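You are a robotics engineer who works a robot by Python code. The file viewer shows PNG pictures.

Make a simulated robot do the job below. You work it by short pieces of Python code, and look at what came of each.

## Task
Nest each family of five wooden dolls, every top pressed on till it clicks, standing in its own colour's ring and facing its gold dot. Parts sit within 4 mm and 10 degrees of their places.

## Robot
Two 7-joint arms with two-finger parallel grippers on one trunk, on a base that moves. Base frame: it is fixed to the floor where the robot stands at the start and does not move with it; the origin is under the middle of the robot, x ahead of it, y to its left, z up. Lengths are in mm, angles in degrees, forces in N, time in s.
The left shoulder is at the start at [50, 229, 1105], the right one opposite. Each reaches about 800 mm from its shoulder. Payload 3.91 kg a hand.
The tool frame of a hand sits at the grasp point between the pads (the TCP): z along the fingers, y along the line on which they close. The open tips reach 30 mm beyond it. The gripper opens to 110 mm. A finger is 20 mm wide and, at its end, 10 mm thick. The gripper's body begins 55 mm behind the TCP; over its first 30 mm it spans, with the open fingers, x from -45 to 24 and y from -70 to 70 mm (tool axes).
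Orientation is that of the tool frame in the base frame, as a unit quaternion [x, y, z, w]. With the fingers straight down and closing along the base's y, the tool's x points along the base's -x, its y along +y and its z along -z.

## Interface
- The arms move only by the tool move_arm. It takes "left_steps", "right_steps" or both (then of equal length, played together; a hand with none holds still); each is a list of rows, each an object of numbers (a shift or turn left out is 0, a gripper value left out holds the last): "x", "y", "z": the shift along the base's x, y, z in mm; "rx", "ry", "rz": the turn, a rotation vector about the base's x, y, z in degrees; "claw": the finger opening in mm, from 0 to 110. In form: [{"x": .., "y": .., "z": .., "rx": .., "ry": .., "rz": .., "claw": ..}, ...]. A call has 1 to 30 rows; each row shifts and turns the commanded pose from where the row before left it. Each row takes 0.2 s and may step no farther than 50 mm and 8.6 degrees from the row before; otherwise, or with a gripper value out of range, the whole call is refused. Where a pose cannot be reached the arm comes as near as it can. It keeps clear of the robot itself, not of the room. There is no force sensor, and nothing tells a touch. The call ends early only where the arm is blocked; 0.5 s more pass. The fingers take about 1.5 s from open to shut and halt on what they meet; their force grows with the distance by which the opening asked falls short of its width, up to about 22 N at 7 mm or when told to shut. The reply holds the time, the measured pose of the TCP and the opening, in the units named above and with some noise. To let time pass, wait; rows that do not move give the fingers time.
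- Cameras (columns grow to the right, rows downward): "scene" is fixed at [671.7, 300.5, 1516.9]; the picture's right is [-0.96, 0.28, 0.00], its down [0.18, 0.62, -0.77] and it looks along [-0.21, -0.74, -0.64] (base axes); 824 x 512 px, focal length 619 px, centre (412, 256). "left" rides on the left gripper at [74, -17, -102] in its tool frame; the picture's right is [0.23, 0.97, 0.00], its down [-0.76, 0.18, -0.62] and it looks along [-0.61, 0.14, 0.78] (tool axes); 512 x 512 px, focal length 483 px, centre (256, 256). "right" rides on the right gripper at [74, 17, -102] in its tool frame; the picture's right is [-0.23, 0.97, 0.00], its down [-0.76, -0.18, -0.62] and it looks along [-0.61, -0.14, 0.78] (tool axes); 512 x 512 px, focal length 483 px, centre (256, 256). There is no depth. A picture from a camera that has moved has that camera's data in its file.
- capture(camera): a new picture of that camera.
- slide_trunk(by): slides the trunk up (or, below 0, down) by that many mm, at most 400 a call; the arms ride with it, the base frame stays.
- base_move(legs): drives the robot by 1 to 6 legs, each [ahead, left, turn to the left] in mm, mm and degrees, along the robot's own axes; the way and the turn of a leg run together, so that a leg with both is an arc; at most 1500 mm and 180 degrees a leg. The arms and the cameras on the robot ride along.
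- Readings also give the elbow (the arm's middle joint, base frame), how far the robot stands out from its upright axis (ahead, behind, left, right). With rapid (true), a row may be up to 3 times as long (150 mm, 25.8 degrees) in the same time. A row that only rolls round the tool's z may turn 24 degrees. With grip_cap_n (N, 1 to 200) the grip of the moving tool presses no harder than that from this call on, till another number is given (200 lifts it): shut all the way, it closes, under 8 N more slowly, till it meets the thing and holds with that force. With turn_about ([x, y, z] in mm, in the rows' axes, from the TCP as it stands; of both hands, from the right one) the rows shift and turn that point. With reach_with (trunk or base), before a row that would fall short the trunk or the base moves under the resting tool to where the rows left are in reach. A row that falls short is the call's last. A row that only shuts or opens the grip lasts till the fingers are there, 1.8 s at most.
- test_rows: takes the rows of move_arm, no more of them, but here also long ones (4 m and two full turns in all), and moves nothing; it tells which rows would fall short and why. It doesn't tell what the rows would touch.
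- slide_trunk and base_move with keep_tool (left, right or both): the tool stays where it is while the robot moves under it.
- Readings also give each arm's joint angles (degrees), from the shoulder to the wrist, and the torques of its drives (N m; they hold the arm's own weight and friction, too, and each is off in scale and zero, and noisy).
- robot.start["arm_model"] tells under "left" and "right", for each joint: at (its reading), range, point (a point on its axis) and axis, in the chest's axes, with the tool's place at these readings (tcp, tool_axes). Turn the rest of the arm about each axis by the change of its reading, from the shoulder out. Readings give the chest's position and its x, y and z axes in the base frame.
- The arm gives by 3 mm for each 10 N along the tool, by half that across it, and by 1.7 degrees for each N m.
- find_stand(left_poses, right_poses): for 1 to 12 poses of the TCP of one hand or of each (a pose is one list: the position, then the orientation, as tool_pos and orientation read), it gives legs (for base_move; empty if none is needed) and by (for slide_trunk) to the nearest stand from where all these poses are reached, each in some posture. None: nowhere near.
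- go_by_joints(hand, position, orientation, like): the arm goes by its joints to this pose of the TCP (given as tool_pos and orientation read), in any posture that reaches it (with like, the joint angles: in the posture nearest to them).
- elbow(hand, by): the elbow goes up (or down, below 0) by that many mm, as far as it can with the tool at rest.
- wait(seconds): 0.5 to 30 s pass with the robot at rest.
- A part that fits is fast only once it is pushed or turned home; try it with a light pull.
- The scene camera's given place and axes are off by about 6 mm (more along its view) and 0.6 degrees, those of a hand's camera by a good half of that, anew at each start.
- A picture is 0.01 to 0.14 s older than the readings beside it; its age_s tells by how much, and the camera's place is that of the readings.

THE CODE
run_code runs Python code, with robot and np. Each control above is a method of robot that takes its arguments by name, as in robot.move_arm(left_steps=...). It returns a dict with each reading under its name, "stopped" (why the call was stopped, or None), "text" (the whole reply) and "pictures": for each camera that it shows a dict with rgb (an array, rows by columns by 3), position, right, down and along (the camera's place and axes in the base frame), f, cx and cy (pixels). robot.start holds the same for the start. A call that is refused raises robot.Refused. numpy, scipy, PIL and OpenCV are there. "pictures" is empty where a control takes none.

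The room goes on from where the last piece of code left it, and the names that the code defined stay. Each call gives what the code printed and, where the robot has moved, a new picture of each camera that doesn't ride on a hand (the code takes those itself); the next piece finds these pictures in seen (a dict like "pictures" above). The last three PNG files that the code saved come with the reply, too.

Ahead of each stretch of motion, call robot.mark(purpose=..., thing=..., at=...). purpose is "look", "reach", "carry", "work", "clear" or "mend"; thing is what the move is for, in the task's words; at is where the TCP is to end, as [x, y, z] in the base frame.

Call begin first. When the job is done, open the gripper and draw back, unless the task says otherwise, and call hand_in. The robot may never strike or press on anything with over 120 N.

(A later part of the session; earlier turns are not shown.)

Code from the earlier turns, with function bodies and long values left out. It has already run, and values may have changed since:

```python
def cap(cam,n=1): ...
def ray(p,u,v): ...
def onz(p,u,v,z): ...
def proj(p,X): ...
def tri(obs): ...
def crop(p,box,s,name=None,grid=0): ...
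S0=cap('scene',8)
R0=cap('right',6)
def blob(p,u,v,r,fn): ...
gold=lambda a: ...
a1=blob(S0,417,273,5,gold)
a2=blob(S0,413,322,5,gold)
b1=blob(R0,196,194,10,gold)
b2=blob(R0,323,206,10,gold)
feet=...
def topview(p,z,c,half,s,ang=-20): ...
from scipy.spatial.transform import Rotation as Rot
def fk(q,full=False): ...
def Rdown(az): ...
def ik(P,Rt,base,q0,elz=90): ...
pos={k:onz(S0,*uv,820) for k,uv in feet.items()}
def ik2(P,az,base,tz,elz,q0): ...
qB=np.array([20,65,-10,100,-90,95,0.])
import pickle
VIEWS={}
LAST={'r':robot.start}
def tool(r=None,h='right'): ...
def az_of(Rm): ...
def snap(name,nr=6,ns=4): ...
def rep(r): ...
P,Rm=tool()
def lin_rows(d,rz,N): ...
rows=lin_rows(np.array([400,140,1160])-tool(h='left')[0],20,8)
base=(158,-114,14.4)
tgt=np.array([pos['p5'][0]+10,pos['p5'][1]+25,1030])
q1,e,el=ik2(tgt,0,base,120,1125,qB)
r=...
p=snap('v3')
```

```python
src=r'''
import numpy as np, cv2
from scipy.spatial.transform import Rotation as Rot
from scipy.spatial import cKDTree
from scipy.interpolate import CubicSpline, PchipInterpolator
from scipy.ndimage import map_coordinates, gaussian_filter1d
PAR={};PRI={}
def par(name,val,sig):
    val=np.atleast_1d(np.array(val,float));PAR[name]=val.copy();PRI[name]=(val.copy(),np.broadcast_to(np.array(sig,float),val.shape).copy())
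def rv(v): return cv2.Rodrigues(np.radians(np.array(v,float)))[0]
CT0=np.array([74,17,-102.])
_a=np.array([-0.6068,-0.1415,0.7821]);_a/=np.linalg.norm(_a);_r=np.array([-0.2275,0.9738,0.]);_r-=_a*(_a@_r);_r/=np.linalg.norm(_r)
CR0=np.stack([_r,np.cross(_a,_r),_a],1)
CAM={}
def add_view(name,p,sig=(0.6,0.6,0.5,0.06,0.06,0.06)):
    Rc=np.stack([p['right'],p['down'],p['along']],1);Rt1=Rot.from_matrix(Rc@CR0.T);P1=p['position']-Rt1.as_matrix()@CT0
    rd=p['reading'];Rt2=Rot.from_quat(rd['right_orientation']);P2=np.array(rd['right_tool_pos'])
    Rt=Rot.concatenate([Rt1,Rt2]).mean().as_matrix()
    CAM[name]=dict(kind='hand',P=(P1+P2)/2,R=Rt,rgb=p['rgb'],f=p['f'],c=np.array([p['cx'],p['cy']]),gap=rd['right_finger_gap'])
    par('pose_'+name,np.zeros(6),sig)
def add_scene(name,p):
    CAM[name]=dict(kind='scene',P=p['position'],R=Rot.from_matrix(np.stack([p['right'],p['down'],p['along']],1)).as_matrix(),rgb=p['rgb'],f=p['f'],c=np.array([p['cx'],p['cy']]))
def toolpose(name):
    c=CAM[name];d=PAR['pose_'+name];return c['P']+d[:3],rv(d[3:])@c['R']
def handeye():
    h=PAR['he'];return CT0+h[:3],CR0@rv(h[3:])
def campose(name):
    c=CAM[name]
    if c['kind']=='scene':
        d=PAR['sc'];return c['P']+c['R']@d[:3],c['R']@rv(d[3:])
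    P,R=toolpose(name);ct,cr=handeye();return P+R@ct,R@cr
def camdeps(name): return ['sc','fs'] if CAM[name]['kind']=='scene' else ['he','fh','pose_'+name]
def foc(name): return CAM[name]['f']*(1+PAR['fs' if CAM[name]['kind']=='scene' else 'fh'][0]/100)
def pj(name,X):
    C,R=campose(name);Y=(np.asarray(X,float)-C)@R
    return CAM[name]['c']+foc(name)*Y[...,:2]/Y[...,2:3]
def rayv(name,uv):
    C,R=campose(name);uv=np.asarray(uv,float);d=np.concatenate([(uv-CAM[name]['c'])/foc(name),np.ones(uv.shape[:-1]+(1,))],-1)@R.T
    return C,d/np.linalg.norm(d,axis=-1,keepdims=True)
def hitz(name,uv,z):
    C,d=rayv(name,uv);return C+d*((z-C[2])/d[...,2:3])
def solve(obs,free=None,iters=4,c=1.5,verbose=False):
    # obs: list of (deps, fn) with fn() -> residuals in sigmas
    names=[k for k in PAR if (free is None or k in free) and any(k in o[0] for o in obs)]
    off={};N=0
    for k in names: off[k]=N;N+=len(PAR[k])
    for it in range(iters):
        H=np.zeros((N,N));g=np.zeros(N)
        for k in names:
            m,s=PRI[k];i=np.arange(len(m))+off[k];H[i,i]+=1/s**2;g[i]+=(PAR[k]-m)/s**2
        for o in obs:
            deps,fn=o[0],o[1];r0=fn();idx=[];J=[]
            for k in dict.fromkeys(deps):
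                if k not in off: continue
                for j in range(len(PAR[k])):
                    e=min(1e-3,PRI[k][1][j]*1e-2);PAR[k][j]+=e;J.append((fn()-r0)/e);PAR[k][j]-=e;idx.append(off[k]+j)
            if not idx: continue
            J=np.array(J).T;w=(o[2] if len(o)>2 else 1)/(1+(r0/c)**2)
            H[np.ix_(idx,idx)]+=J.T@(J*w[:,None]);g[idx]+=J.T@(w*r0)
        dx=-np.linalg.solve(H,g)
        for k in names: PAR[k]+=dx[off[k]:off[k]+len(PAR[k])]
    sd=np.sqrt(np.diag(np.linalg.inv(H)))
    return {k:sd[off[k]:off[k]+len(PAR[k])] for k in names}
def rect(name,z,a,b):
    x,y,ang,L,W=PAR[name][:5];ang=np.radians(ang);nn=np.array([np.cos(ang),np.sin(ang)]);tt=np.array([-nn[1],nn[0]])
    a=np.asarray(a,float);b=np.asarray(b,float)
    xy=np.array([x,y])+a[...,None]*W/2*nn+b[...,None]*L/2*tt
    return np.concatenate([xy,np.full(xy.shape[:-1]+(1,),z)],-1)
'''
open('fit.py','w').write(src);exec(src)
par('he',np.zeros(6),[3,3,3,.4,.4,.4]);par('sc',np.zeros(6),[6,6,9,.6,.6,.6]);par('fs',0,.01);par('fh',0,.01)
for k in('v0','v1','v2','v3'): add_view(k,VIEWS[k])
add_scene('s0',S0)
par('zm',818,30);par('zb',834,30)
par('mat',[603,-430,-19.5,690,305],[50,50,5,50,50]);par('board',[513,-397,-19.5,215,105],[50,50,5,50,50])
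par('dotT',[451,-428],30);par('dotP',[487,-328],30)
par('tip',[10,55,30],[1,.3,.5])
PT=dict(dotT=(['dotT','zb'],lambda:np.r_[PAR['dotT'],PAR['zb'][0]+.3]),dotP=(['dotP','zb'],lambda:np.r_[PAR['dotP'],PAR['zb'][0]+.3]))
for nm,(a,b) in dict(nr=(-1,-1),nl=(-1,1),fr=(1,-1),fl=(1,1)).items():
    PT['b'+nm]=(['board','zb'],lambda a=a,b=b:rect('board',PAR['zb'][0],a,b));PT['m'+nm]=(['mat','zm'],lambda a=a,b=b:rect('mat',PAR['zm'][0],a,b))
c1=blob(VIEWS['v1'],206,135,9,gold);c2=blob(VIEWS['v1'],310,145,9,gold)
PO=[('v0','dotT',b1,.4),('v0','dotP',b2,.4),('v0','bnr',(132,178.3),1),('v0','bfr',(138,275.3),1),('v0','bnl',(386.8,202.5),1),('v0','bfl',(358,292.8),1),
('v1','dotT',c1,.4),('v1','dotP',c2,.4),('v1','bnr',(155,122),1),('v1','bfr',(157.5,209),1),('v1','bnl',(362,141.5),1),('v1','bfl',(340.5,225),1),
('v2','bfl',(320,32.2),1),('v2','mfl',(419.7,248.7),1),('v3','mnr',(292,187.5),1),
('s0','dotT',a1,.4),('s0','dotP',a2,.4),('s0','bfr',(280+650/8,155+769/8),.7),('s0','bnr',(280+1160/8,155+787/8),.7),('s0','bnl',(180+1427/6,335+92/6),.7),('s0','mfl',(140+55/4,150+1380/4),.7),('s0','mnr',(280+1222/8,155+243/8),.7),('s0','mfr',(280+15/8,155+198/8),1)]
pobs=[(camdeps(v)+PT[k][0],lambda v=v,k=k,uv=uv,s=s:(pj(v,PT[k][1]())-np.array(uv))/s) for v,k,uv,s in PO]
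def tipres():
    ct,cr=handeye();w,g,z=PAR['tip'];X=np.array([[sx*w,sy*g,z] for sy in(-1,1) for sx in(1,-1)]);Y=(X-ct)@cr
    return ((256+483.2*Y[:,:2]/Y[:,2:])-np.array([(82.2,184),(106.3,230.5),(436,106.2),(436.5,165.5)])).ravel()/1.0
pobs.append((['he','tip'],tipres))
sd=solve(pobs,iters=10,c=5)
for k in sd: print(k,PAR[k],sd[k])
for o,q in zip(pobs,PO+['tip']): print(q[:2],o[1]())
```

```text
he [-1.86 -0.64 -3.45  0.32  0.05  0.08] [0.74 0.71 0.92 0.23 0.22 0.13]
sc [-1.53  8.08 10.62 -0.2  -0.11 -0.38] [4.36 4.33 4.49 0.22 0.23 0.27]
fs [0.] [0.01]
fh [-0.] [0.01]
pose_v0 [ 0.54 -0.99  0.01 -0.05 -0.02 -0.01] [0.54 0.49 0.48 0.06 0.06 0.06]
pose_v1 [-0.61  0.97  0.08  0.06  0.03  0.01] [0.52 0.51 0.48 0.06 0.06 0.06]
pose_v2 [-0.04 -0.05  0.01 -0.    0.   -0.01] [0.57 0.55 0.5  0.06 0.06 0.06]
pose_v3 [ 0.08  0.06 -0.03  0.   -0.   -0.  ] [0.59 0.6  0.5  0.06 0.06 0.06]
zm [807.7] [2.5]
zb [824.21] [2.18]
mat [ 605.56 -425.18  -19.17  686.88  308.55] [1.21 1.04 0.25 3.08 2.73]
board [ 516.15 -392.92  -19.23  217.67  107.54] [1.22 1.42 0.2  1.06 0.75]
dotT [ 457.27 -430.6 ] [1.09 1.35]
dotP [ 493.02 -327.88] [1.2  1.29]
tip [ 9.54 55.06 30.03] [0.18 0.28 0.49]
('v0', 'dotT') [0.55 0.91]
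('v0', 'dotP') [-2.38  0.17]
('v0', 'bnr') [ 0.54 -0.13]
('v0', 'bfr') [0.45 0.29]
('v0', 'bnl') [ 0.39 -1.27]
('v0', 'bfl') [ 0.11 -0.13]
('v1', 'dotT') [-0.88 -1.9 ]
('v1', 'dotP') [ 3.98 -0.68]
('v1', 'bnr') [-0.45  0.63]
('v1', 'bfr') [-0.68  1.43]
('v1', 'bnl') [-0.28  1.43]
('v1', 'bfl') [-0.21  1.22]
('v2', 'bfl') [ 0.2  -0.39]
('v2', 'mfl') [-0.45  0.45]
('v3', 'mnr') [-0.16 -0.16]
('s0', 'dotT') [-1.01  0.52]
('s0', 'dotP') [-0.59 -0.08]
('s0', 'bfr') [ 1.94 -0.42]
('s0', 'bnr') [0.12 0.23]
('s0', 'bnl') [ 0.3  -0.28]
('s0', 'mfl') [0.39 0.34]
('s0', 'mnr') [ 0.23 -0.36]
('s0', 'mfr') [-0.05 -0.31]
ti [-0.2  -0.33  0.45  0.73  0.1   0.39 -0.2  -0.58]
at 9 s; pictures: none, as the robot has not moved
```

```python
src2=r'''
def mkprof(ctrl,n):
    ctrl=np.array(ctrl,float);d=np.r_[0,np.cumsum(np.linalg.norm(np.diff(ctrl*[1,2],axis=0),axis=1))];d/=d[-1]
    s=np.linspace(0,1,n);cs=CubicSpline(d,ctrl);P=cs(s);T=cs(s,1)*[1,2];T/=np.linalg.norm(T,axis=1)[:,None]
    return s,P,np.stack([T[:,1],-T[:,0]/2],1)
TS,TP,TN=mkprof([(1,0),(0.985,0.08),(0.92,0.22),(0.80,0.38),(0.69,0.5),(0.64,0.6),(0.63,0.7),(0.575,0.82),(0.43,0.93),(0.22,0.985),(0,1)],90)
NK=12;TB=CubicSpline(np.linspace(0,1,NK),np.eye(NK),bc_type='natural')(TS)
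BS=np.linspace(0,1,30);BB=CubicSpline(np.linspace(0,1,5),np.eye(5))(BS)
def top_prof(k):
    R,H=PAR['T%d'%k];P=(TP+TN*(TB@np.r_[0,PAR['tp'],0])[:,None]/100)*[R,H];P[:,0]=np.maximum(P[:,0],0);return P
def body_prof(R,H): return np.stack([R*(BB@np.r_[PAR['bp'],100])/100,H*BS],1)
def bot_prof(k):
    R,H,ri,hl=PAR['B%d'%k];P=body_prof(R,H);wl,ws=PAR['lip']
    return np.vstack([P,[[R-ws,H+.1],[R-ws,H+hl*.6],[ri+wl,H+hl]]])
def profile(sh):
    k=int(sh[1])
    if sh[0]=='T': return top_prof(k)
    if sh[0]=='B': return bot_prof(k)
    if sh[0]=='S':
        R,Hb,Ht=PAR['S5'];T=(TP+TN*(TB@np.r_[0,PAR['tp'],0])[:,None]/100)*[R,Ht]+[0,Hb];T[:,0]=np.maximum(T[:,0],0);return np.vstack([body_prof(R,Hb),T])
    if sh[0]=='D':
        R,H=PAR['B%d'%k][:2];return np.vstack([body_prof(R,H),top_prof(k)+[0,H]])
def shdeps(sh): return {'T':['T'+sh[1],'tp'],'B':['B'+sh[1],'bp','lip'],'S':['S5','tp','bp'],'D':['T'+sh[1],'B'+sh[1],'tp','bp']}[sh[0]]
class Obj:
    # frame: 'mat' (x,y on the mat), 'free' (x,y,z,tilt x,tilt y in the base), 'hand' (x,y,z of the foot in the tool frame, tilts)
    def __init__(s,name,shape,frame='mat',pname=None): s.name=name;s.shape=shape;s.frame=frame;s.p=pname or 'o_'+name
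    def deps(s): return [s.p]+shdeps(s.shape)+(['zm'] if s.frame=='mat' else [])
    def pose(s,view=None):
        q=PAR[s.p]
        if s.frame=='mat': return np.r_[q,PAR['zm']],np.eye(3)
        if s.frame=='free': return q[:3],rv([q[3],q[4],0])
        P,R=toolpose(view);return P+R@q[:3],R@rv([q[3],q[4],0])@np.diag([1,-1,-1.])
    def pts(s,view,rz,ph):
        P,R=s.pose(view);return P+np.stack([rz[...,0]*np.cos(ph),rz[...,0]*np.sin(ph),rz[...,1]+0*ph],-1)@R.T
SS=3
def fillobj(view,o,m,val=1):
    pr=profile(o.shape);ph=np.linspace(0,2*np.pi,96,endpoint=False)
    X=o.pts(view,pr[:,None,:],ph[None]);C,R=campose(view)
    if ((X-C)@R[:,2]).min()<20: return None
    uv=pj(view,X);h,w=m.shape
    if uv[...,0].max()<0 or uv[...,1].max()<0 or uv[...,0].min()>w/SS or uv[...,1].min()>h/SS: return None
    q=np.round((uv*SS-.5)*16).astype(np.int32)
    for i in range(len(pr)-1): cv2.fillConvexPoly(m,cv2.convexHull(np.vstack([q[i],q[i+1]])),val,cv2.LINE_8,4)
    return uv
def gripmask(view):
    c=CAM[view];h,w=c['rgb'].shape[:2];m=np.zeros((h*SS,w*SS),np.uint8);fm=m.copy()
    if c['kind']=='scene':
        for poly in c.get('block',[]): cv2.fillPoly(m,[np.int32(np.array(poly)*SS)],1)
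        return m
    cv2.fillPoly(m,[np.int32(np.array([(0,353),(512,268),(512,512),(0,512)])*SS)],1)
    ct,cr=handeye();g=c['gap']/2
    for sy in(-1,1):
        for z0,z1,th,wd in((31,-5,10.5,11),(8,-55,18,14)):
            X=np.array([[x,sy*(g+y),z] for x in(-wd,wd) for y in((-.5,th) if th<11 else (3,th)) for z in(z0,z1)]+[[x,sy*(g-.5),z] for x in(-11,11) for z in(z0,z1)]);Y=(X-ct)@cr
            uv=256+483.2*Y[:,:2]/Y[:,2:];cv2.fillConvexPoly(m,cv2.convexHull(np.int32(uv*SS)),1)
    return m
def look(m,uv):
    h,w=m.shape;i=np.int32(np.floor(uv*SS));ok=(i[:,0]>=0)&(i[:,0]<w)&(i[:,1]>=0)&(i[:,1]<h)
    out=np.ones(len(uv),m.dtype);out[ok]=m[i[ok,1],i[ok,0]];return out
def feat(view):
    c=CAM[view]
    if 'lab' not in c: c['lab']=cv2.cvtColor((c['rgb']/255.).astype(np.float32),cv2.COLOR_RGB2Lab)
    return c['lab']
def edge(view,uv,nr,rng,mode):
    lab=feat(view);ts=np.arange(-rng-1.5,rng+1.51,.25);tg=np.stack([-nr[:,1],nr[:,0]],1);V=0
    for o in(-1,0,1):
        Q=uv[:,None]+nr[:,None]*ts[None,:,None]+o*tg[:,None]-.5
        V=V+np.stack([map_coordinates(lab[...,i],[Q[...,1],Q[...,0]],order=1,mode='nearest') for i in range(3)],-1)/3
    G=gaussian_filter1d(V,2.2,axis=1,order=1,mode='nearest')*4
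    if mode=='any': S=np.sqrt((0.6*G[...,0])**2+G[...,1]**2+G[...,2]**2)
    elif mode=='col': S=np.sqrt((0.15*G[...,0])**2+G[...,1]**2+G[...,2]**2)
    elif mode=='up': S=G[...,0]
    elif mode=='dn': S=-G[...,0]
    elif mode=='bup': S=G[...,2]
    elif mode=='bdn': S=-G[...,2]
    S2=S*np.exp(-.5*(ts/(rng*1.2))**2);S2[:,np.abs(ts)>rng]=-1
    i=np.clip(S2.argmax(1),2,len(ts)-3);n=np.arange(len(uv))
    for _ in range(2):
        i=np.clip(np.where(S[n,i+1]>S[n,i],i+1,np.where(S[n,i-1]>S[n,i],i-1,i)),2,len(ts)-3)
    a,b,c=S[n,i-1],S[n,i],S[n,i+1];den=a-2*b+c
    ok=(b>=a)&(b>=c)&(den<-1e-6)&(b>2.5)
    t=ts[i]+.25*.5*(a-c)/np.where(ok,den,-1)
    return uv+nr*t[:,None],ok
def mkobs(view,fn,deps,nr,keep,rng,mode,tag,sig=.5,neff=25):
    uv=pj(view,fn());h,w=CAM[view]['rgb'].shape[:2]
    keep=keep&(uv[:,0]>3)&(uv[:,1]>3)&(uv[:,0]<w-3)&(uv[:,1]<h-3)
    if keep.sum()<4: return []
    me,ok=edge(view,uv,nr,rng,mode);k=np.where(keep&ok)[0]
    if len(k)<4: return []
    me=me[k];nk=nr[k];sg=max(sig,rng/4)
    return [(camdeps(view)+deps,lambda:((pj(view,fn()[k])-me)*nk).sum(1)/sg,min(1,neff/len(k)),dict(view=view,tag=tag,me=me,sg=sg,uv=lambda:pj(view,fn()[k])))]
def curve_normals(uv,closed=True):
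    T=(np.roll(uv,-1,0)-np.roll(uv,1,0)) if closed else np.gradient(uv,axis=0)
    T/=np.linalg.norm(T,axis=1)[:,None]+1e-9;return np.stack([T[:,1],-T[:,0]],1)
def outward(uv):
    nr=curve_normals(uv);return nr if ((uv-uv.mean(0))*nr).sum()>0 else -nr
def view_obs(view,objs,rng,only=None,fixed=True):
    gm=gripmask(view);C,_=campose(view);masks={};uvs={};out=[]
    for o in objs:
        m=np.zeros_like(gm);uv=fillobj(view,o,m)
        if uv is not None: masks[o.name]=m;uvs[o.name]=uv
    objs=[o for o in objs if o.name in masks];ker=np.ones((2*SS*2+1,)*2,np.uint8)
    dil={k:cv2.dilate(m,ker) for k,m in masks.items()};gd=cv2.dilate(gm,ker)
    for o in objs:
        if only and o.name not in only: continue
        occ=gd.copy()
        for k in dil:
            if k!=o.name and k not in getattr(o,'front_of',()): occ|=dil[k]
        cs=cv2.findContours(masks[o.name],cv2.RETR_EXTERNAL,cv2.CHAIN_APPROX_NONE)[0]
        if not cs: continue
        ct=(max(cs,key=len)[:,0].astype(float)+.5)/SS
        if len(ct)<30: continue
        ct=gaussian_filter1d(ct,5,axis=0,mode='wrap');nr=outward(ct);st=max(5,len(ct)//120);ct=ct[::st];nr=nr[::st]
        pr=profile(o.shape);ph=np.linspace(0,2*np.pi,240,endpoint=False);G=pj(view,o.pts(view,pr[:,None,:],ph[None])).reshape(-1,2)
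        j=cKDTree(G).query(ct+nr*3)[1];ii=j//240;pp=ph[j%240]
        fn=lambda o=o,ii=ii,pp=pp:o.pts(view,profile(o.shape)[ii],pp)
        keep=(look(occ,ct)==0)&(np.linalg.norm(G[j]-ct,axis=1)<2.5)
        out+=mkobs(view,fn,o.deps(),nr,keep,rng,'any',o.name+':sil')
        if o.shape[0]=='B':
            b='B'+o.shape[1];rad=np.ptp(uvs[o.name][-1,:,0])/2;ph=np.linspace(0,2*np.pi,int(np.clip(rad*2.5,20,120)),endpoint=False)
            fn=lambda o=o,b=b,ph=ph:o.pts(view,np.array([PAR[b][2],PAR[b][1]+PAR[b][3]]),ph)
            uv=pj(view,fn());out+=mkobs(view,fn,o.deps(),outward(uv),look(occ,uv)==0,rng,'up',o.name+':rim');rim=uv
            fn=lambda o=o,b=b,ph=ph:o.pts(view,np.array([PAR[b][0],PAR[b][1]*(1-PAR['gl'][0]/100)]),ph)
            X=fn();uv=pj(view,X);rdv=X-X.mean(0);v=C-X;fr=(rdv*v).sum(1)/np.linalg.norm(rdv,axis=1)/np.linalg.norm(v,axis=1)>.25
            out+=mkobs(view,fn,o.deps()+['gl'],outward(uv),(look(occ,uv)==0)&fr,rng,'bdn',o.name+':seam',neff=12)
            if o.name not in FILLED:
                fn=lambda o=o,b=b,ph=ph:o.pts(view,PAR['F'+b[1]],ph)
                uv=pj(view,fn());ins=np.array([cv2.pointPolygonTest(np.float32(rim),(float(a),float(c)),True)>3 for a,c in uv])
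                out+=mkobs(view,fn,o.deps()+['F'+b[1]],outward(uv),(look(occ,uv)==0)&ins,rng,'any',o.name+':floor',sig=.8,neff=12)
    if fixed:
        occ=gd.copy()
        for k in dil: occ|=dil[k]
        for nm in 'TP':
            ph=np.linspace(0,2*np.pi,80,endpoint=False);cs=np.stack([np.cos(ph),np.sin(ph)],1)
            for j in(0,1):
                def fn(nm=nm,j=j):
                    return np.c_[PAR['ring'+nm]+cs*PAR['ring'][j],np.full(len(cs),PAR['zb'][0]+PAR['ring'][2])]
                X=fn()
                if ((X-C)@campose(view)[1][:,2]).min()<20: continue
                uv=pj(view,X);v=C-X;fr=(cs*v[:,:2]).sum(1)/np.linalg.norm(v,axis=1)*(1 if j else -1)<0.03
                out+=mkobs(view,fn,['ring','ring'+nm,'zb'],outward(uv),(look(occ,uv)==0)&fr,rng,'any','ring'+nm+str(j))
            fn=lambda nm=nm:np.c_[PAR['dot'+nm]+cs[::4]*PAR['dr'],np.full(20,PAR['zb'][0]+.4)]
            if ((fn()-C)@campose(view)[1][:,2]).min()<20: continue
            uv=pj(view,fn());out+=mkobs(view,fn,['dr','dot'+nm,'zb'],outward(uv),look(occ,uv)==0,rng,'dn','dot'+nm,neff=10)
        for nm,zn in(('mat','zm'),('board','zb')):
            s=np.linspace(-.97,.97,70);one=np.ones(70)
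            for e,(a,b) in enumerate(((one,s),(-one,s),(s,one),(s,-one))):
                fn=lambda nm=nm,zn=zn,a=a,b=b:rect(nm,PAR[zn][0],a,b)
                X=fn();w=(X-C)@campose(view)[1][:,2];nv=X.mean(0)-rect(nm,PAR[zn][0],0.,0.)
                if nv@(C-X.mean(0))>0 or (w>30).sum()<5: continue
                uv=pj(view,X);out+=mkobs(view,fn,[nm,zn],curve_normals(uv,False),(look(occ,uv)==0)&(w>30),rng,'any',nm+str(e),sig=.7,neff=12)
    return out
FILLED=set()
def overlay(view,obs,box,s,name):
    im=cv2.resize(CAM[view]['rgb'][box[1]:box[3],box[0]:box[2]],None,fx=s,fy=s,interpolation=cv2.INTER_CUBIC)
    for o in obs:
        if len(o)<4 or o[3]['view']!=view: continue
        for q in o[3]['uv'](): cv2.circle(im,tuple(np.int32((q-box[:2])*s*4-2)),6,(255,0,0),-1,cv2.LINE_AA,2)
        for q in o[3]['me']: cv2.circle(im,tuple(np.int32((q-box[:2])*s*4-2)),4,(0,0,255),-1,cv2.LINE_AA,2)
    cv2.imwrite(name,im[...,::-1])
'''
open('fit2.py','w').write(src2);exec(src2)
par('tp',np.zeros(NK-2),6);par('bp',[62,77,89,97],8);par('lip',[1.0,2.0],[.5,.5]);par('gl',2,1.5)
par('ring',[30.5,40.5,4],2);par('dr',6,1);par('ringT',[505,-447],20);par('ringP',[541,-344],20)
for k,(R,Hb,Ht) in {1:(39,58,82),2:(30,45,62),3:(23,34,47),4:(17,24,34)}.items():
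    par('T%d'%k,[R,Ht],[4,10]);par('B%d'%k,[R,Hb,R-4,5],[4,10,4,1.5]);par('F%d'%k,[R*.6-1.5,3],[4,2])
par('S5',[11,17,23],[2,4,4])
OBJ={}
rimuv=dict(pB3=(360,193),pB2=(400,218.7),pB1=(317,238.5),tB3=(263,246.3),tB4=(243,359),pB4=(284,362.5),tB2=(338.3,362.6),tB1=(220,396.5))
for k,uv in feet.items():
    sh='S5' if len(k)==2 else k[1:]
    X=hitz('s0',rimuv[k],PAR['zm'][0]+PAR[sh][1]+4) if k in rimuv else hitz('s0',np.array(uv)+[0,1.5],PAR['zm'][0])
    par('o_'+k,X[:2],30);OBJ[k]=Obj(k,sh)
import time;t0=time.time()
obs=[]
for v in('s0','v1','v2'): obs+=view_obs(v,list(OBJ.values()),5)
overlay('s0',obs,(150,155,440,500),4,'a.png');overlay('v1',obs,(0,80,512,330),3,'b.png');overlay('v2',obs,(0,0,512,260),3,'c.png');print(time.time()-t0)
```

```text
2.9534335136413574
at 9 s; pictures: a.png, b.png, c.png
```

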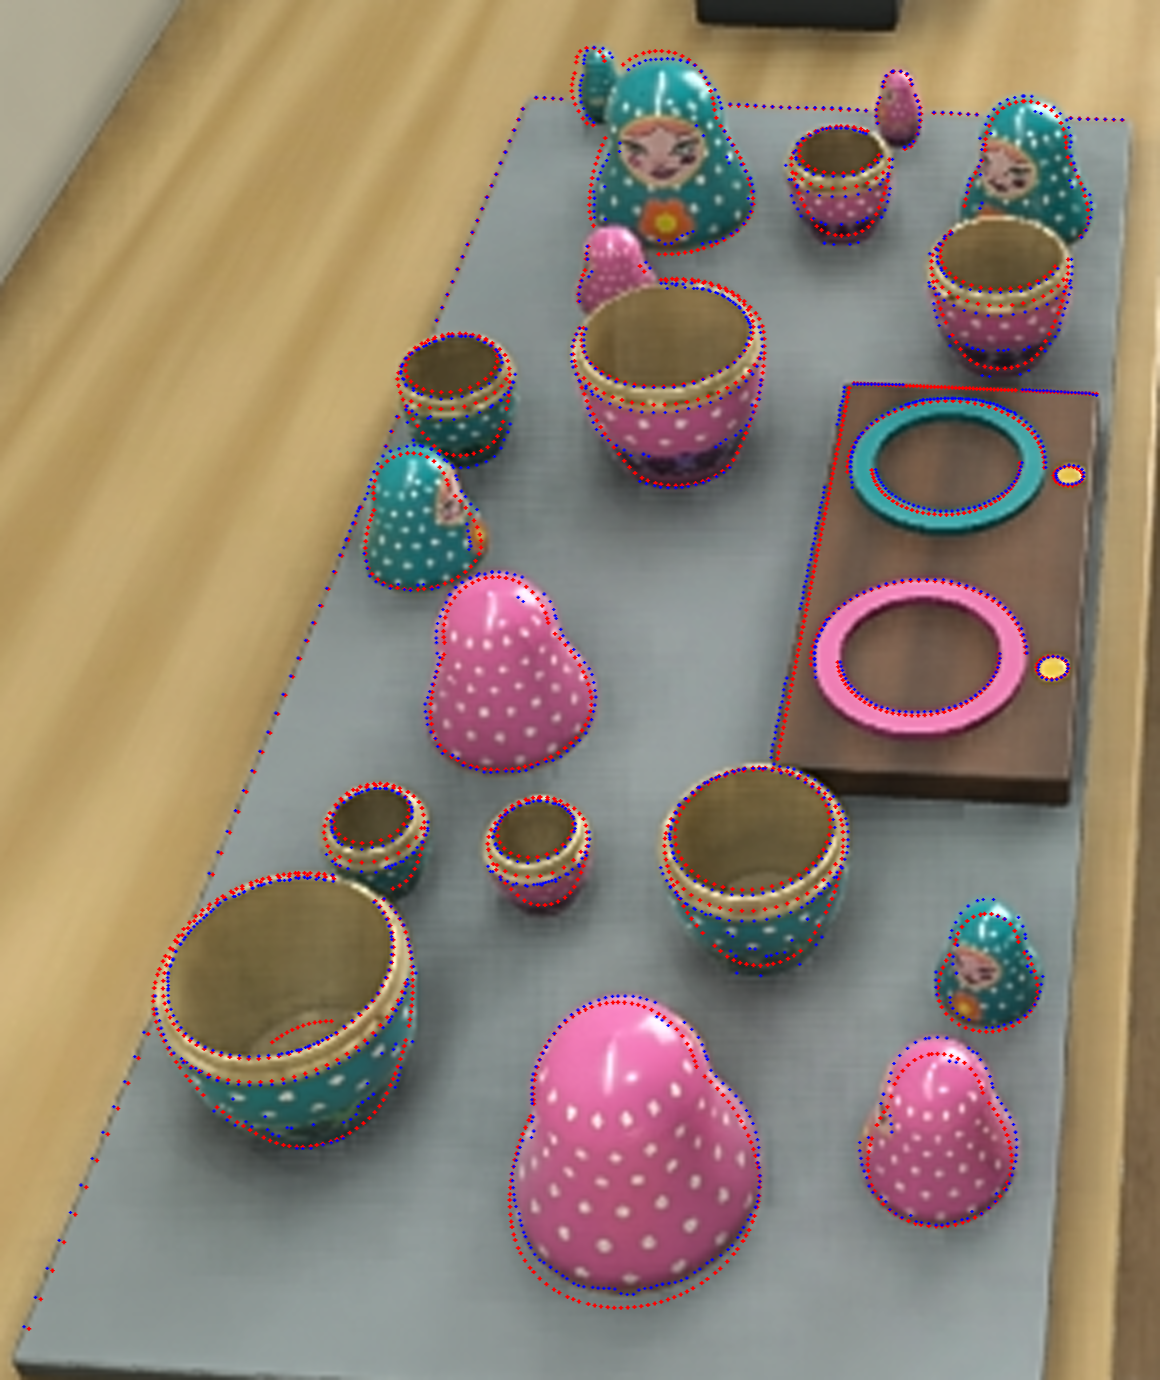

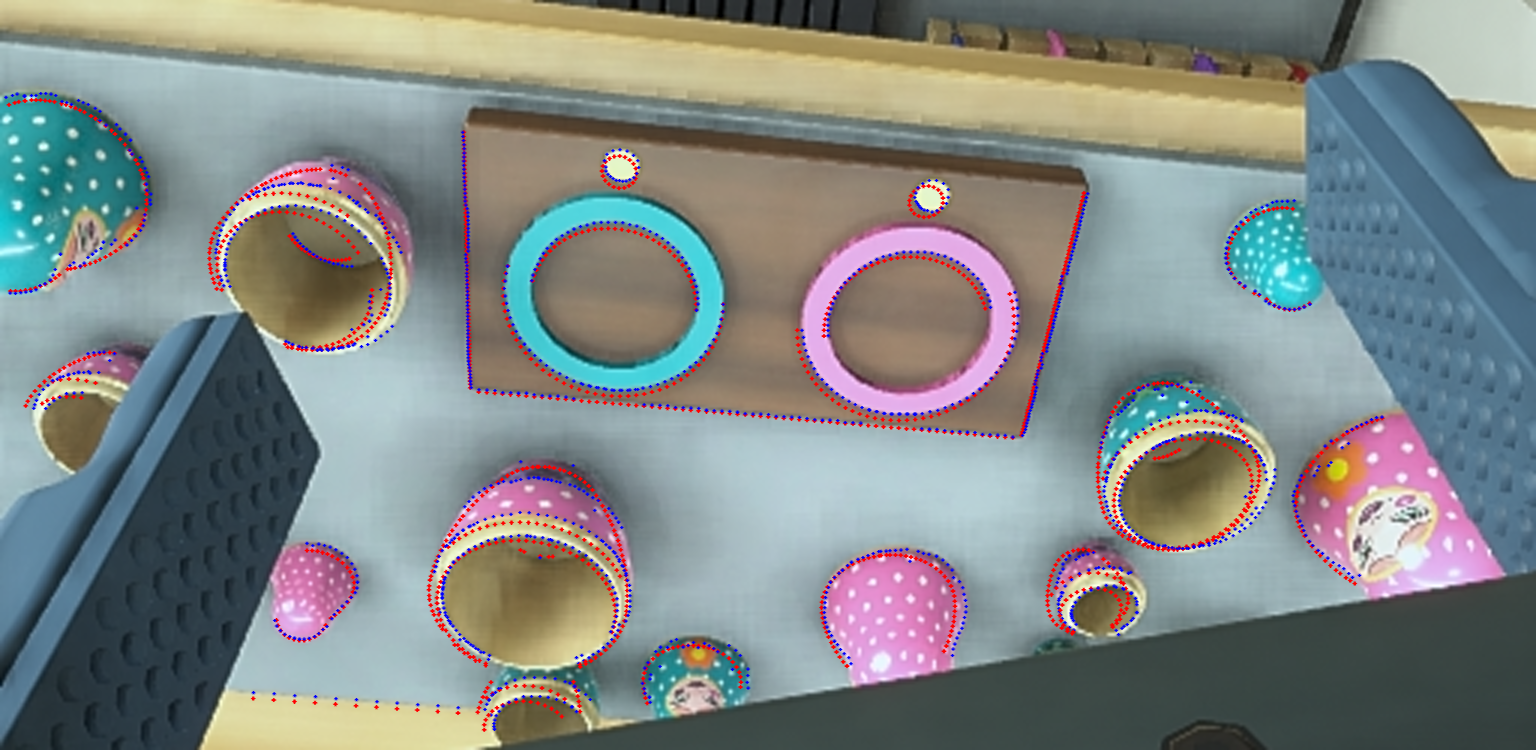

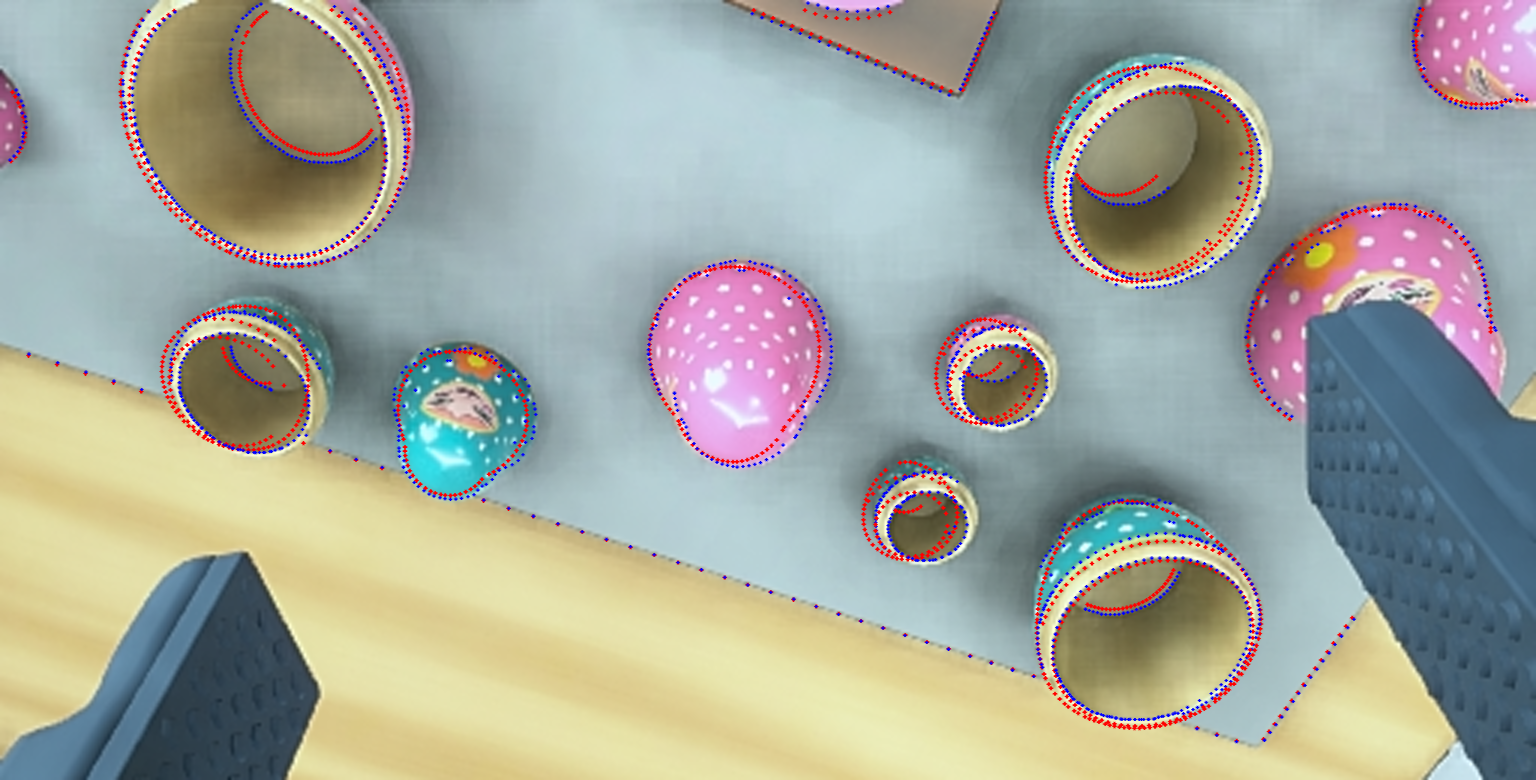

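```python
VL=['s0','v0','v1','v2','v3']
t0=time.time()
for rng in(6,5,4,3,2,2):
    obs=[]
    for v in VL: obs+=view_obs(v,list(OBJ.values()),rng)
    sd=solve(obs+[pobs[-1]]+(pobs[:-1] if rng>3 else []),iters=2)
    r=np.concatenate([o[1]()*o[3]['sg'] for o in obs]);print(rng,len(r),np.median(np.abs(r)),time.time()-t0)
for k in sd: print(k,PAR[k],sd[k])
overlay('s0',obs,(150,155,440,500),4,'a.png');overlay('v3',obs,(0,0,340,200),4,'b.png');overlay('v2',obs,(0,0,512,260),3,'c.png')
```

```text
6 5828 0.43953284392626457 4.043905735015869
5 5884 0.28965823349014136 7.435937404632568
4 5874 0.22329816537758457 10.907362461090088
3 5860 0.1936953846060454 14.232178688049316
2 5805 0.17957561152986734 18.711755752563477
2 5795 0.1759288552822942 21.910995483398438
he [-0.78  0.11 -3.42 -0.05 -0.15  0.16] [0.41 0.27 0.81 0.06 0.08 0.08]
sc [-1.46  8.14  9.03 -0.1  -0.11 -0.16] [1.68 1.13 1.7  0.04 0.09 0.08]
fs [-0.] [0.01]
fh [-0.] [0.01]
pose_v0 [ 0.17 -0.46  0.11 -0.03 -0.03  0.02] [0.41 0.42 0.34 0.05 0.05 0.04]
pose_v1 [-0.29  0.47  0.21  0.06  0.    0.03] [0.41 0.43 0.34 0.04 0.05 0.04]
pose_v2 [-0.26 -0.34  0.02 -0.03  0.03 -0.01] [0.45 0.45 0.34 0.05 0.05 0.04]
pose_v3 [ 0.36  0.31 -0.28  0.    0.01 -0.05] [0.55 0.54 0.4  0.06 0.06 0.05]
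zm [811.81] [1.04]
zb [826.39] [1.03]
mat [ 606.51 -426.14  -19.54  685.77  306.09] [0.57 0.53 0.12 1.33 0.72]
board [ 517.98 -394.63  -19.66  218.29  106.96] [21.06  7.53  0.14  0.44 44.71]
dotT [ 456.73 -431.  ] [0.42 0.39]
dotP [ 493.27 -327.51] [0.52 0.45]
tip [ 9.63 55.21 30.03] [0.18 0.25 0.49]
tp [ 2.2  -1.6  -1.61 -4.66 -2.65  6.16  4.61  2.77  1.93 -2.93] [0.52 1.3  0.82 3.56 4.55 0.87 1.21 1.7  3.26 5.27]
bp [53.9  66.02 67.98 78.69] [0.63 0.45 1.2  1.16]
lip [0.02 2.5 ] [0.11 0.16]
gl [1.63] [0.37]
ring [30.47 40.05  5.47] [0.09 0.1  0.26]
dr [5.91] [0.08]
ringT [ 503.77 -447.61] [0.41 0.38]
ringP [ 540.3  -344.11] [0.52 0.45]
T1 [38.23 75.99] [0.15 1.77]
B1 [39.12 52.48 34.45  6.89] [0.09 0.31 0.08 0.22]
F1 [24.42  2.6 ] [0.32 0.62]
T2 [31.19 62.41] [0.12 1.43]
B2 [32.04 42.99 27.56  6.55] [0.07 0.28 0.06 0.19]
F2 [19.69  2.83] [0.32 0.61]
T3 [24.62 49.  ] [0.12 1.18]
B3 [23.91 31.76 20.75  8.91] [0.09 0.27 0.07 0.2 ]
F3 [14.95  3.89] [0.27 0.91]
T4 [18.03 34.73] [0.14 0.88]
B4 [17.89 22.83 13.84  7.15] [0.08 0.29 0.06 0.23]
S5 [11.19 15.55 22.99] [0.08 0.84 1.  ]
o_t5 [ 601.66 -771.07] [0.75 1.32]
o_p5 [ 463.24 -711.42] [0.56 0.56]
o_tT1 [ 579.79 -687.29] [0.64 0.94]
o_tT2 [ 419.83 -632.09] [0.45 0.46]
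o_pT4 [ 616.38 -621.86] [0.56 0.6 ]
o_pB3 [ 505.5  -649.82] [0.47 0.49]
o_pB2 [ 457.29 -539.66] [0.38 0.38]
o_pB1 [ 606.58 -510.73] [0.48 0.48]
o_tB3 [ 693.53 -538.44] [0.59 0.62]
o_tT3 [ 716.03 -474.89] [0.65 0.64]
o_pT2 [ 692.32 -376.02] [0.66 0.61]
o_tB4 [ 744.39 -308.49] [0.78 0.71]
o_pB4 [ 690.69 -287.44] [0.72 0.65]
o_tB2 [ 619.75 -251.06] [0.68 0.6 ]
o_tB1 [ 772.77 -229.19] [0.89 0.8 ]
o_pT1 [ 676.5  -161.82] [0.87 0.77]
o_pT3 [ 582.62 -145.34] [0.81 0.73]
o_tT4 [ 550.19 -206.07] [0.69 0.62]
at 9 s; pictures: a.png, b.png, c.png
```

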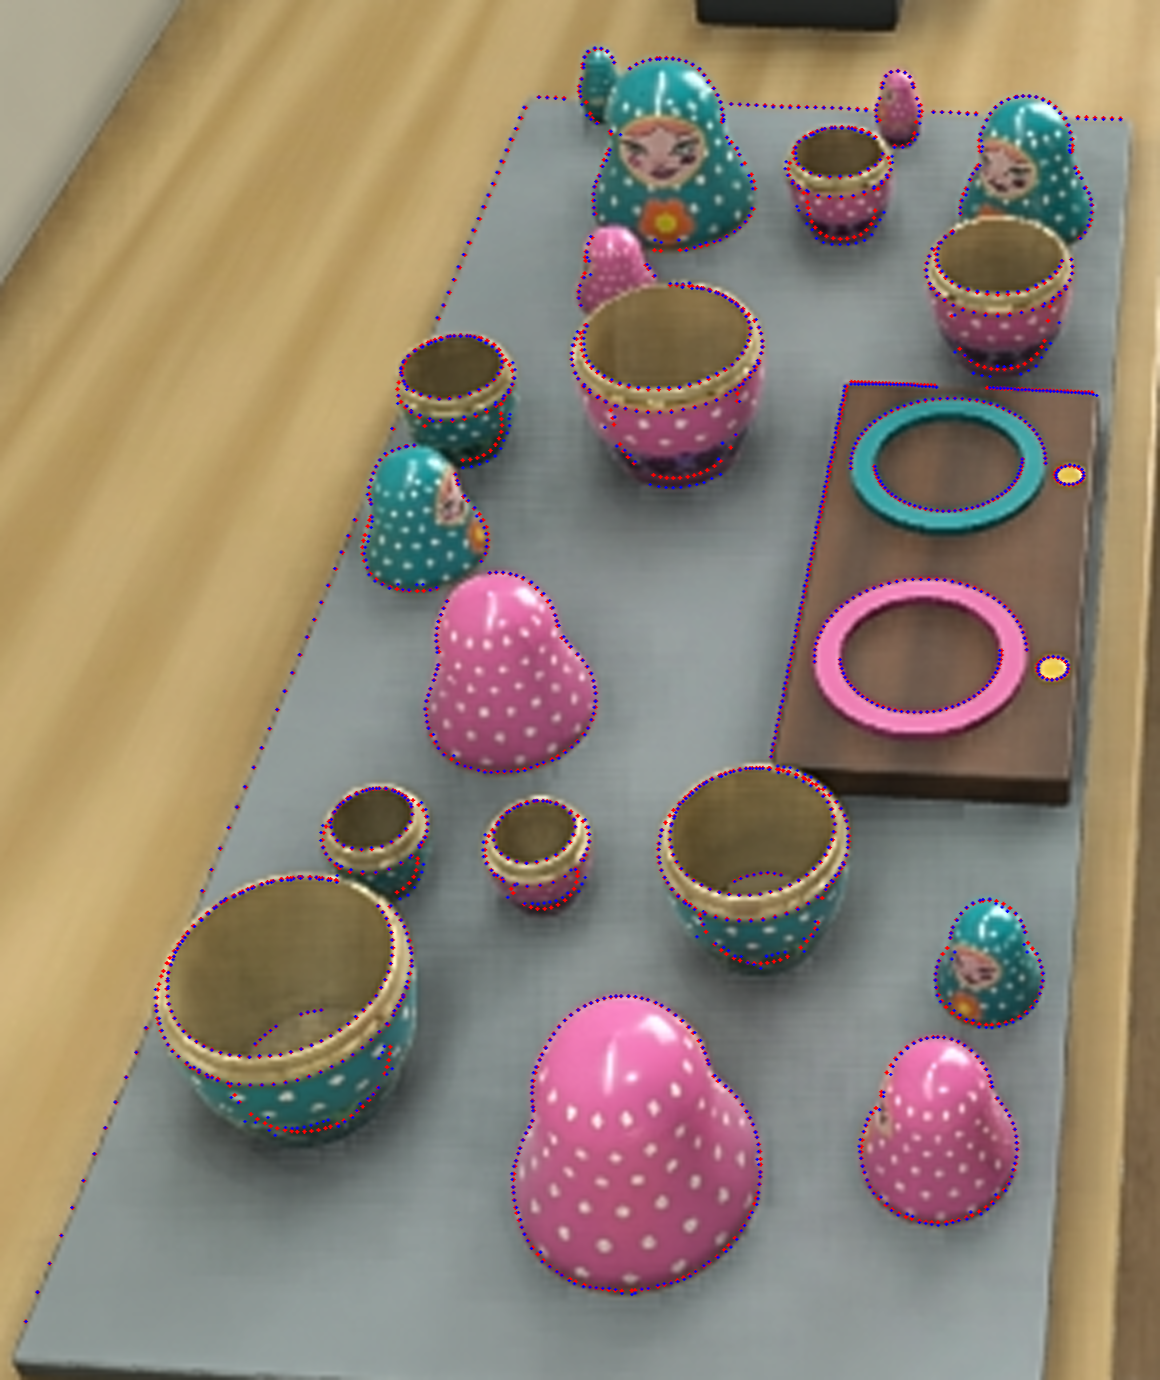

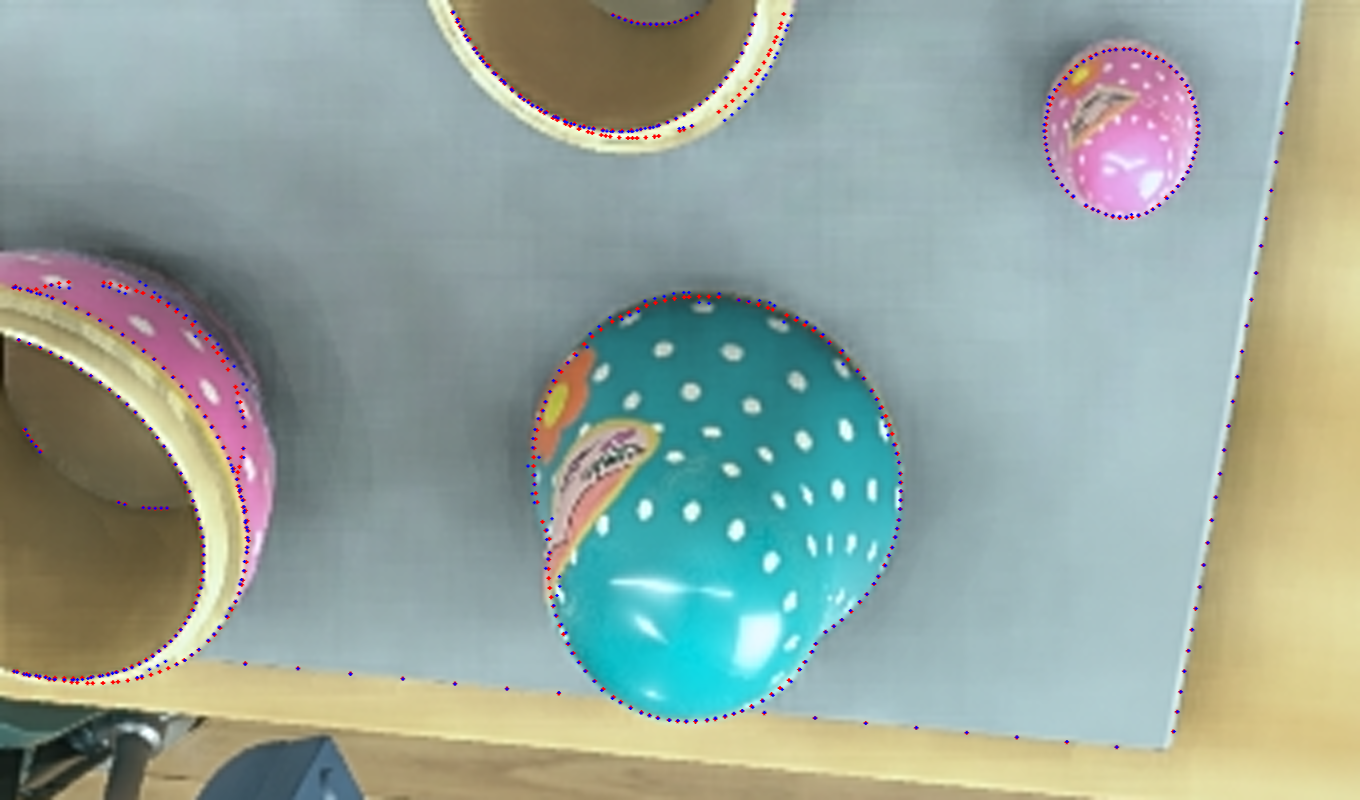

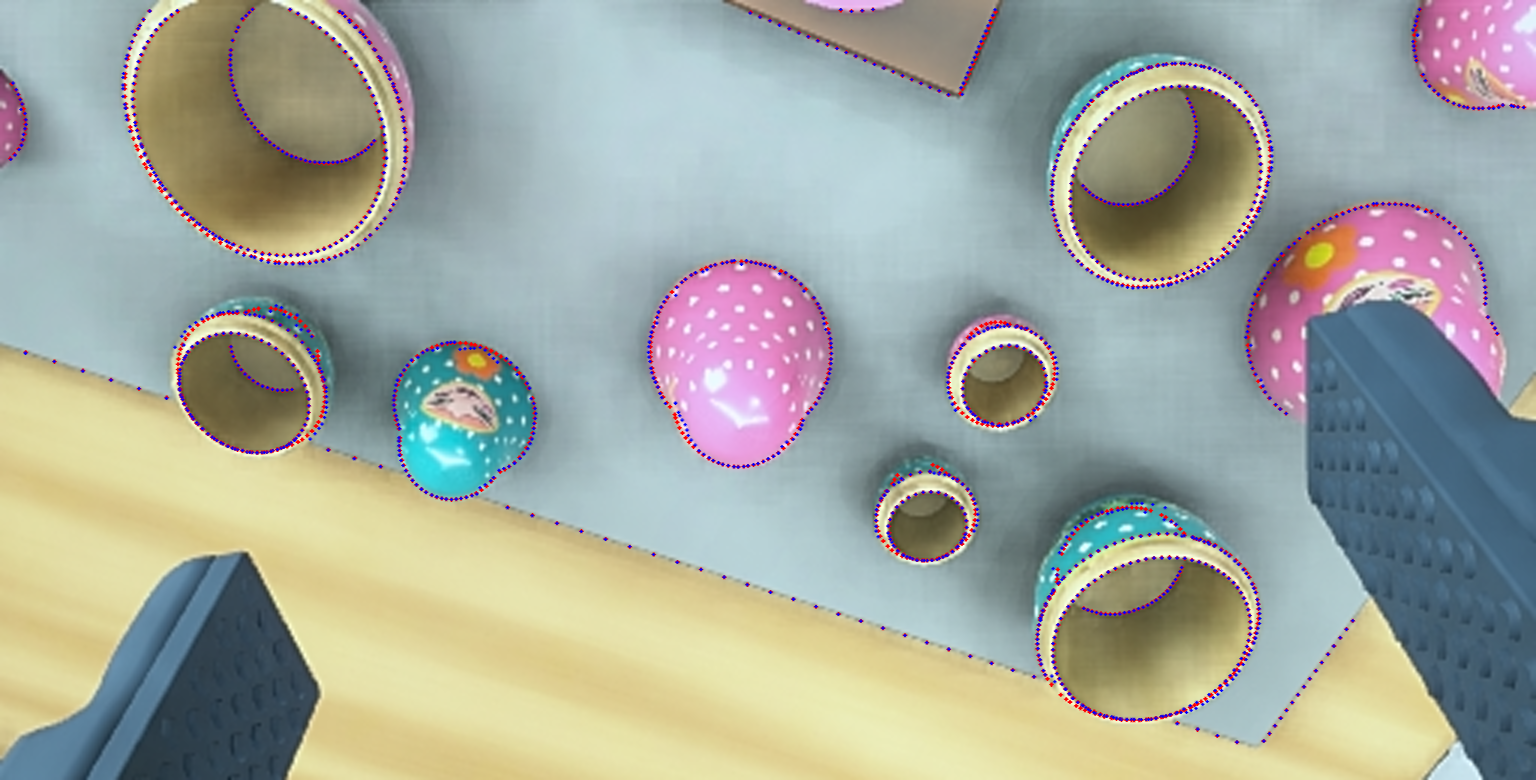

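```python
src2=src2.replace("""    S2=S*np.exp(-.5*(ts/(rng*1.2))**2);S2[:,np.abs(ts)>rng]=-1
""","""    elif mode=='sil':
        Vo=V[:,-4:].mean(1);D=np.sqrt((((V-Vo[:,None])*[.3,1,1])**2).sum(-1));D=np.minimum(D,np.maximum(12,np.percentile(D[:,:len(ts)//2],25,axis=1))[:,None])
        S=-gaussian_filter1d(D,2.2,axis=1,order=1,mode='nearest')*4
    S2=S*np.exp(-.5*(ts/(rng*1.2))**2);S2[:,np.abs(ts)>rng]=-1
    if mode=='sil':
        S=np.sqrt((0.45*G[...,0])**2+G[...,1]**2+G[...,2]**2)
""").replace("keep,rng,'any',o.name+':sil')","keep,rng,'sil',o.name+':sil')").replace("for _ in range(2):\n        i=np.clip","for _ in range(4):\n        i=np.clip")
open('fit2.py','w').write(src2);exec(src2)
par('bp',[68,83,94,100],[3,3,3,3]);par('lip',[1.5,1.5],[.3,.5])
par('S5',[11.2,15,22.5],[.5,2,2])
for k,(R,Hb,Ht) in {1:(38.6,52.5,76),2:(31.7,43,62.4),3:(24.8,33,49),4:(18,23.5,35.3)}.items():
    par('B%d'%k,[R,Hb,R-4.1,6.8],[.5,3,.5,.7])
for rng in(4,3,2.5,2,2):
    obs=[]
    for v in VL: obs+=view_obs(v,list(OBJ.values()),rng)
    sd=solve(obs+[pobs[-1]],iters=2)
    r=np.concatenate([o[1]()*o[3]['sg'] for o in obs]);print(rng,len(r),np.median(np.abs(r)))
for k in sd: print(k,PAR[k],sd[k])
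overlay('s0',obs,(150,155,440,500),4,'a.png');overlay('v3',obs,(0,0,340,200),4,'b.png');overlay('v2',obs,(0,0,512,260),3,'c.png')
print(np.round(top_prof(1)[::4],1).tolist())
```

```text
4 5935 0.17609075814526293
3 5932 0.1628363916791224
2.5 5899 0.161453801051529
2 5907 0.15588351041474852
2 5891 0.15581811165992243
he [-0.49  0.03 -3.59 -0.09 -0.12  0.2 ] [0.41 0.28 0.81 0.06 0.08 0.08]
sc [-1.91  6.53  7.91 -0.2  -0.08 -0.14] [1.67 1.11 1.65 0.04 0.09 0.08]
fs [-0.] [0.01]
fh [-0.] [0.01]
pose_v0 [ 0.15 -0.46  0.44  0.01  0.01  0.02] [0.41 0.42 0.33 0.04 0.05 0.04]
pose_v1 [-0.49  0.53 -0.11  0.05 -0.02  0.02] [0.41 0.43 0.33 0.04 0.04 0.04]
pose_v2 [-0.16 -0.44 -0.11 -0.05  0.02 -0.02] [0.45 0.45 0.33 0.05 0.05 0.04]
pose_v3 [ 0.47  0.36 -0.16  0.01  0.01 -0.04] [0.55 0.53 0.39 0.05 0.06 0.05]
zm [811.27] [1.02]
zb [826.42] [1.02]
mat [ 606.78 -425.95  -19.56  686.64  307.02] [0.56 0.53 0.12 1.28 0.69]
board [ 517.85 -394.34  -19.73  218.45  107.71] [21.05  7.56  0.14  0.43 44.72]
dotT [ 456.8  -430.82] [0.42 0.38]
dotP [ 493.47 -327.28] [0.52 0.45]
tip [ 9.68 55.28 30.05] [0.19 0.25 0.49]
tp [ 2.69 -0.49 -1.21 -2.33 -2.03  6.71  4.58  2.55  1.11 -3.62] [0.47 1.04 0.86 2.45 4.06 0.75 1.34 1.93 3.45 5.4 ]
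bp [68.34 77.9  92.86 94.95] [0.37 1.   0.27 0.82]
lip [1.23 1.41] [0.16 0.09]
gl [3.44] [0.57]
ring [30.5  40.08  5.5 ] [0.09 0.1  0.26]
dr [5.92] [0.08]
ringT [ 503.86 -447.46] [0.41 0.38]
ringP [ 540.52 -343.91] [0.51 0.44]
T1 [38.07 77.29] [0.15 1.87]
B1 [39.11 53.9  34.48  6.1 ] [0.09 0.36 0.08 0.3 ]
F1 [24.47  3.12] [0.32 0.62]
T2 [31.3  62.98] [0.12 1.51]
B2 [31.97 44.1  27.54  5.91] [0.08 0.32 0.06 0.26]
F2 [19.72  3.32] [0.31 0.6 ]
T3 [24.59 49.74] [0.12 1.25]
B3 [25.12 34.69 20.7   6.03] [0.08 0.28 0.07 0.22]
F3 [14.86  3.94] [0.27 0.91]
T4 [17.85 35.76] [0.14 0.93]
B4 [18.43 24.8  13.87  5.94] [0.07 0.28 0.06 0.24]
S5 [11.18 15.5  22.88] [0.09 0.84 0.97]
o_t5 [ 601.41 -772.27] [0.74 1.25]
o_p5 [ 463.19 -711.5 ] [0.55 0.55]
o_tT1 [ 579.99 -686.79] [0.63 0.93]
o_tT2 [ 419.78 -631.77] [0.45 0.45]
o_pT4 [ 616.78 -622.06] [0.56 0.6 ]
o_pB3 [ 505.46 -649.4 ] [0.47 0.48]
o_pB2 [ 457.27 -539.51] [0.38 0.38]
o_pB1 [ 606.66 -510.76] [0.47 0.48]
o_tB3 [ 693.96 -538.79] [0.58 0.62]
o_tT3 [ 716.35 -474.92] [0.64 0.64]
o_pT2 [ 692.81 -376.14] [0.65 0.61]
o_tB4 [ 744.83 -308.51] [0.76 0.7 ]
o_pB4 [ 691.04 -287.45] [0.71 0.64]
o_tB2 [ 619.96 -251.09] [0.67 0.59]
o_tB1 [ 773.24 -229.25] [0.88 0.79]
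o_pT1 [ 676.97 -161.67] [0.86 0.76]
o_pT3 [ 582.91 -145.19] [0.8  0.71]
o_tT4 [ 550.33 -206.04] [0.69 0.61]
[[38.1, 0.0], [38.5, 4.3], [38.1, 8.6], [36.8, 12.6], [35.0, 16.5], [33.5, 20.5], [32.0, 24.4], [30.3, 28.2], [28.3, 31.9], [26.2, 35.6], [24.9, 39.7], [25.4, 44.3], [26.6, 48.4], [26.7, 52.6], [25.5, 57.0], [24.0, 61.2], [22.2, 65.3], [20.0, 69.1], [16.9, 72.2], [12.9, 73.8], [8.9, 74.6], [4.9, 75.7], [1.0, 77.0]]
at 9 s; pictures: a.png, b.png, c.png
```

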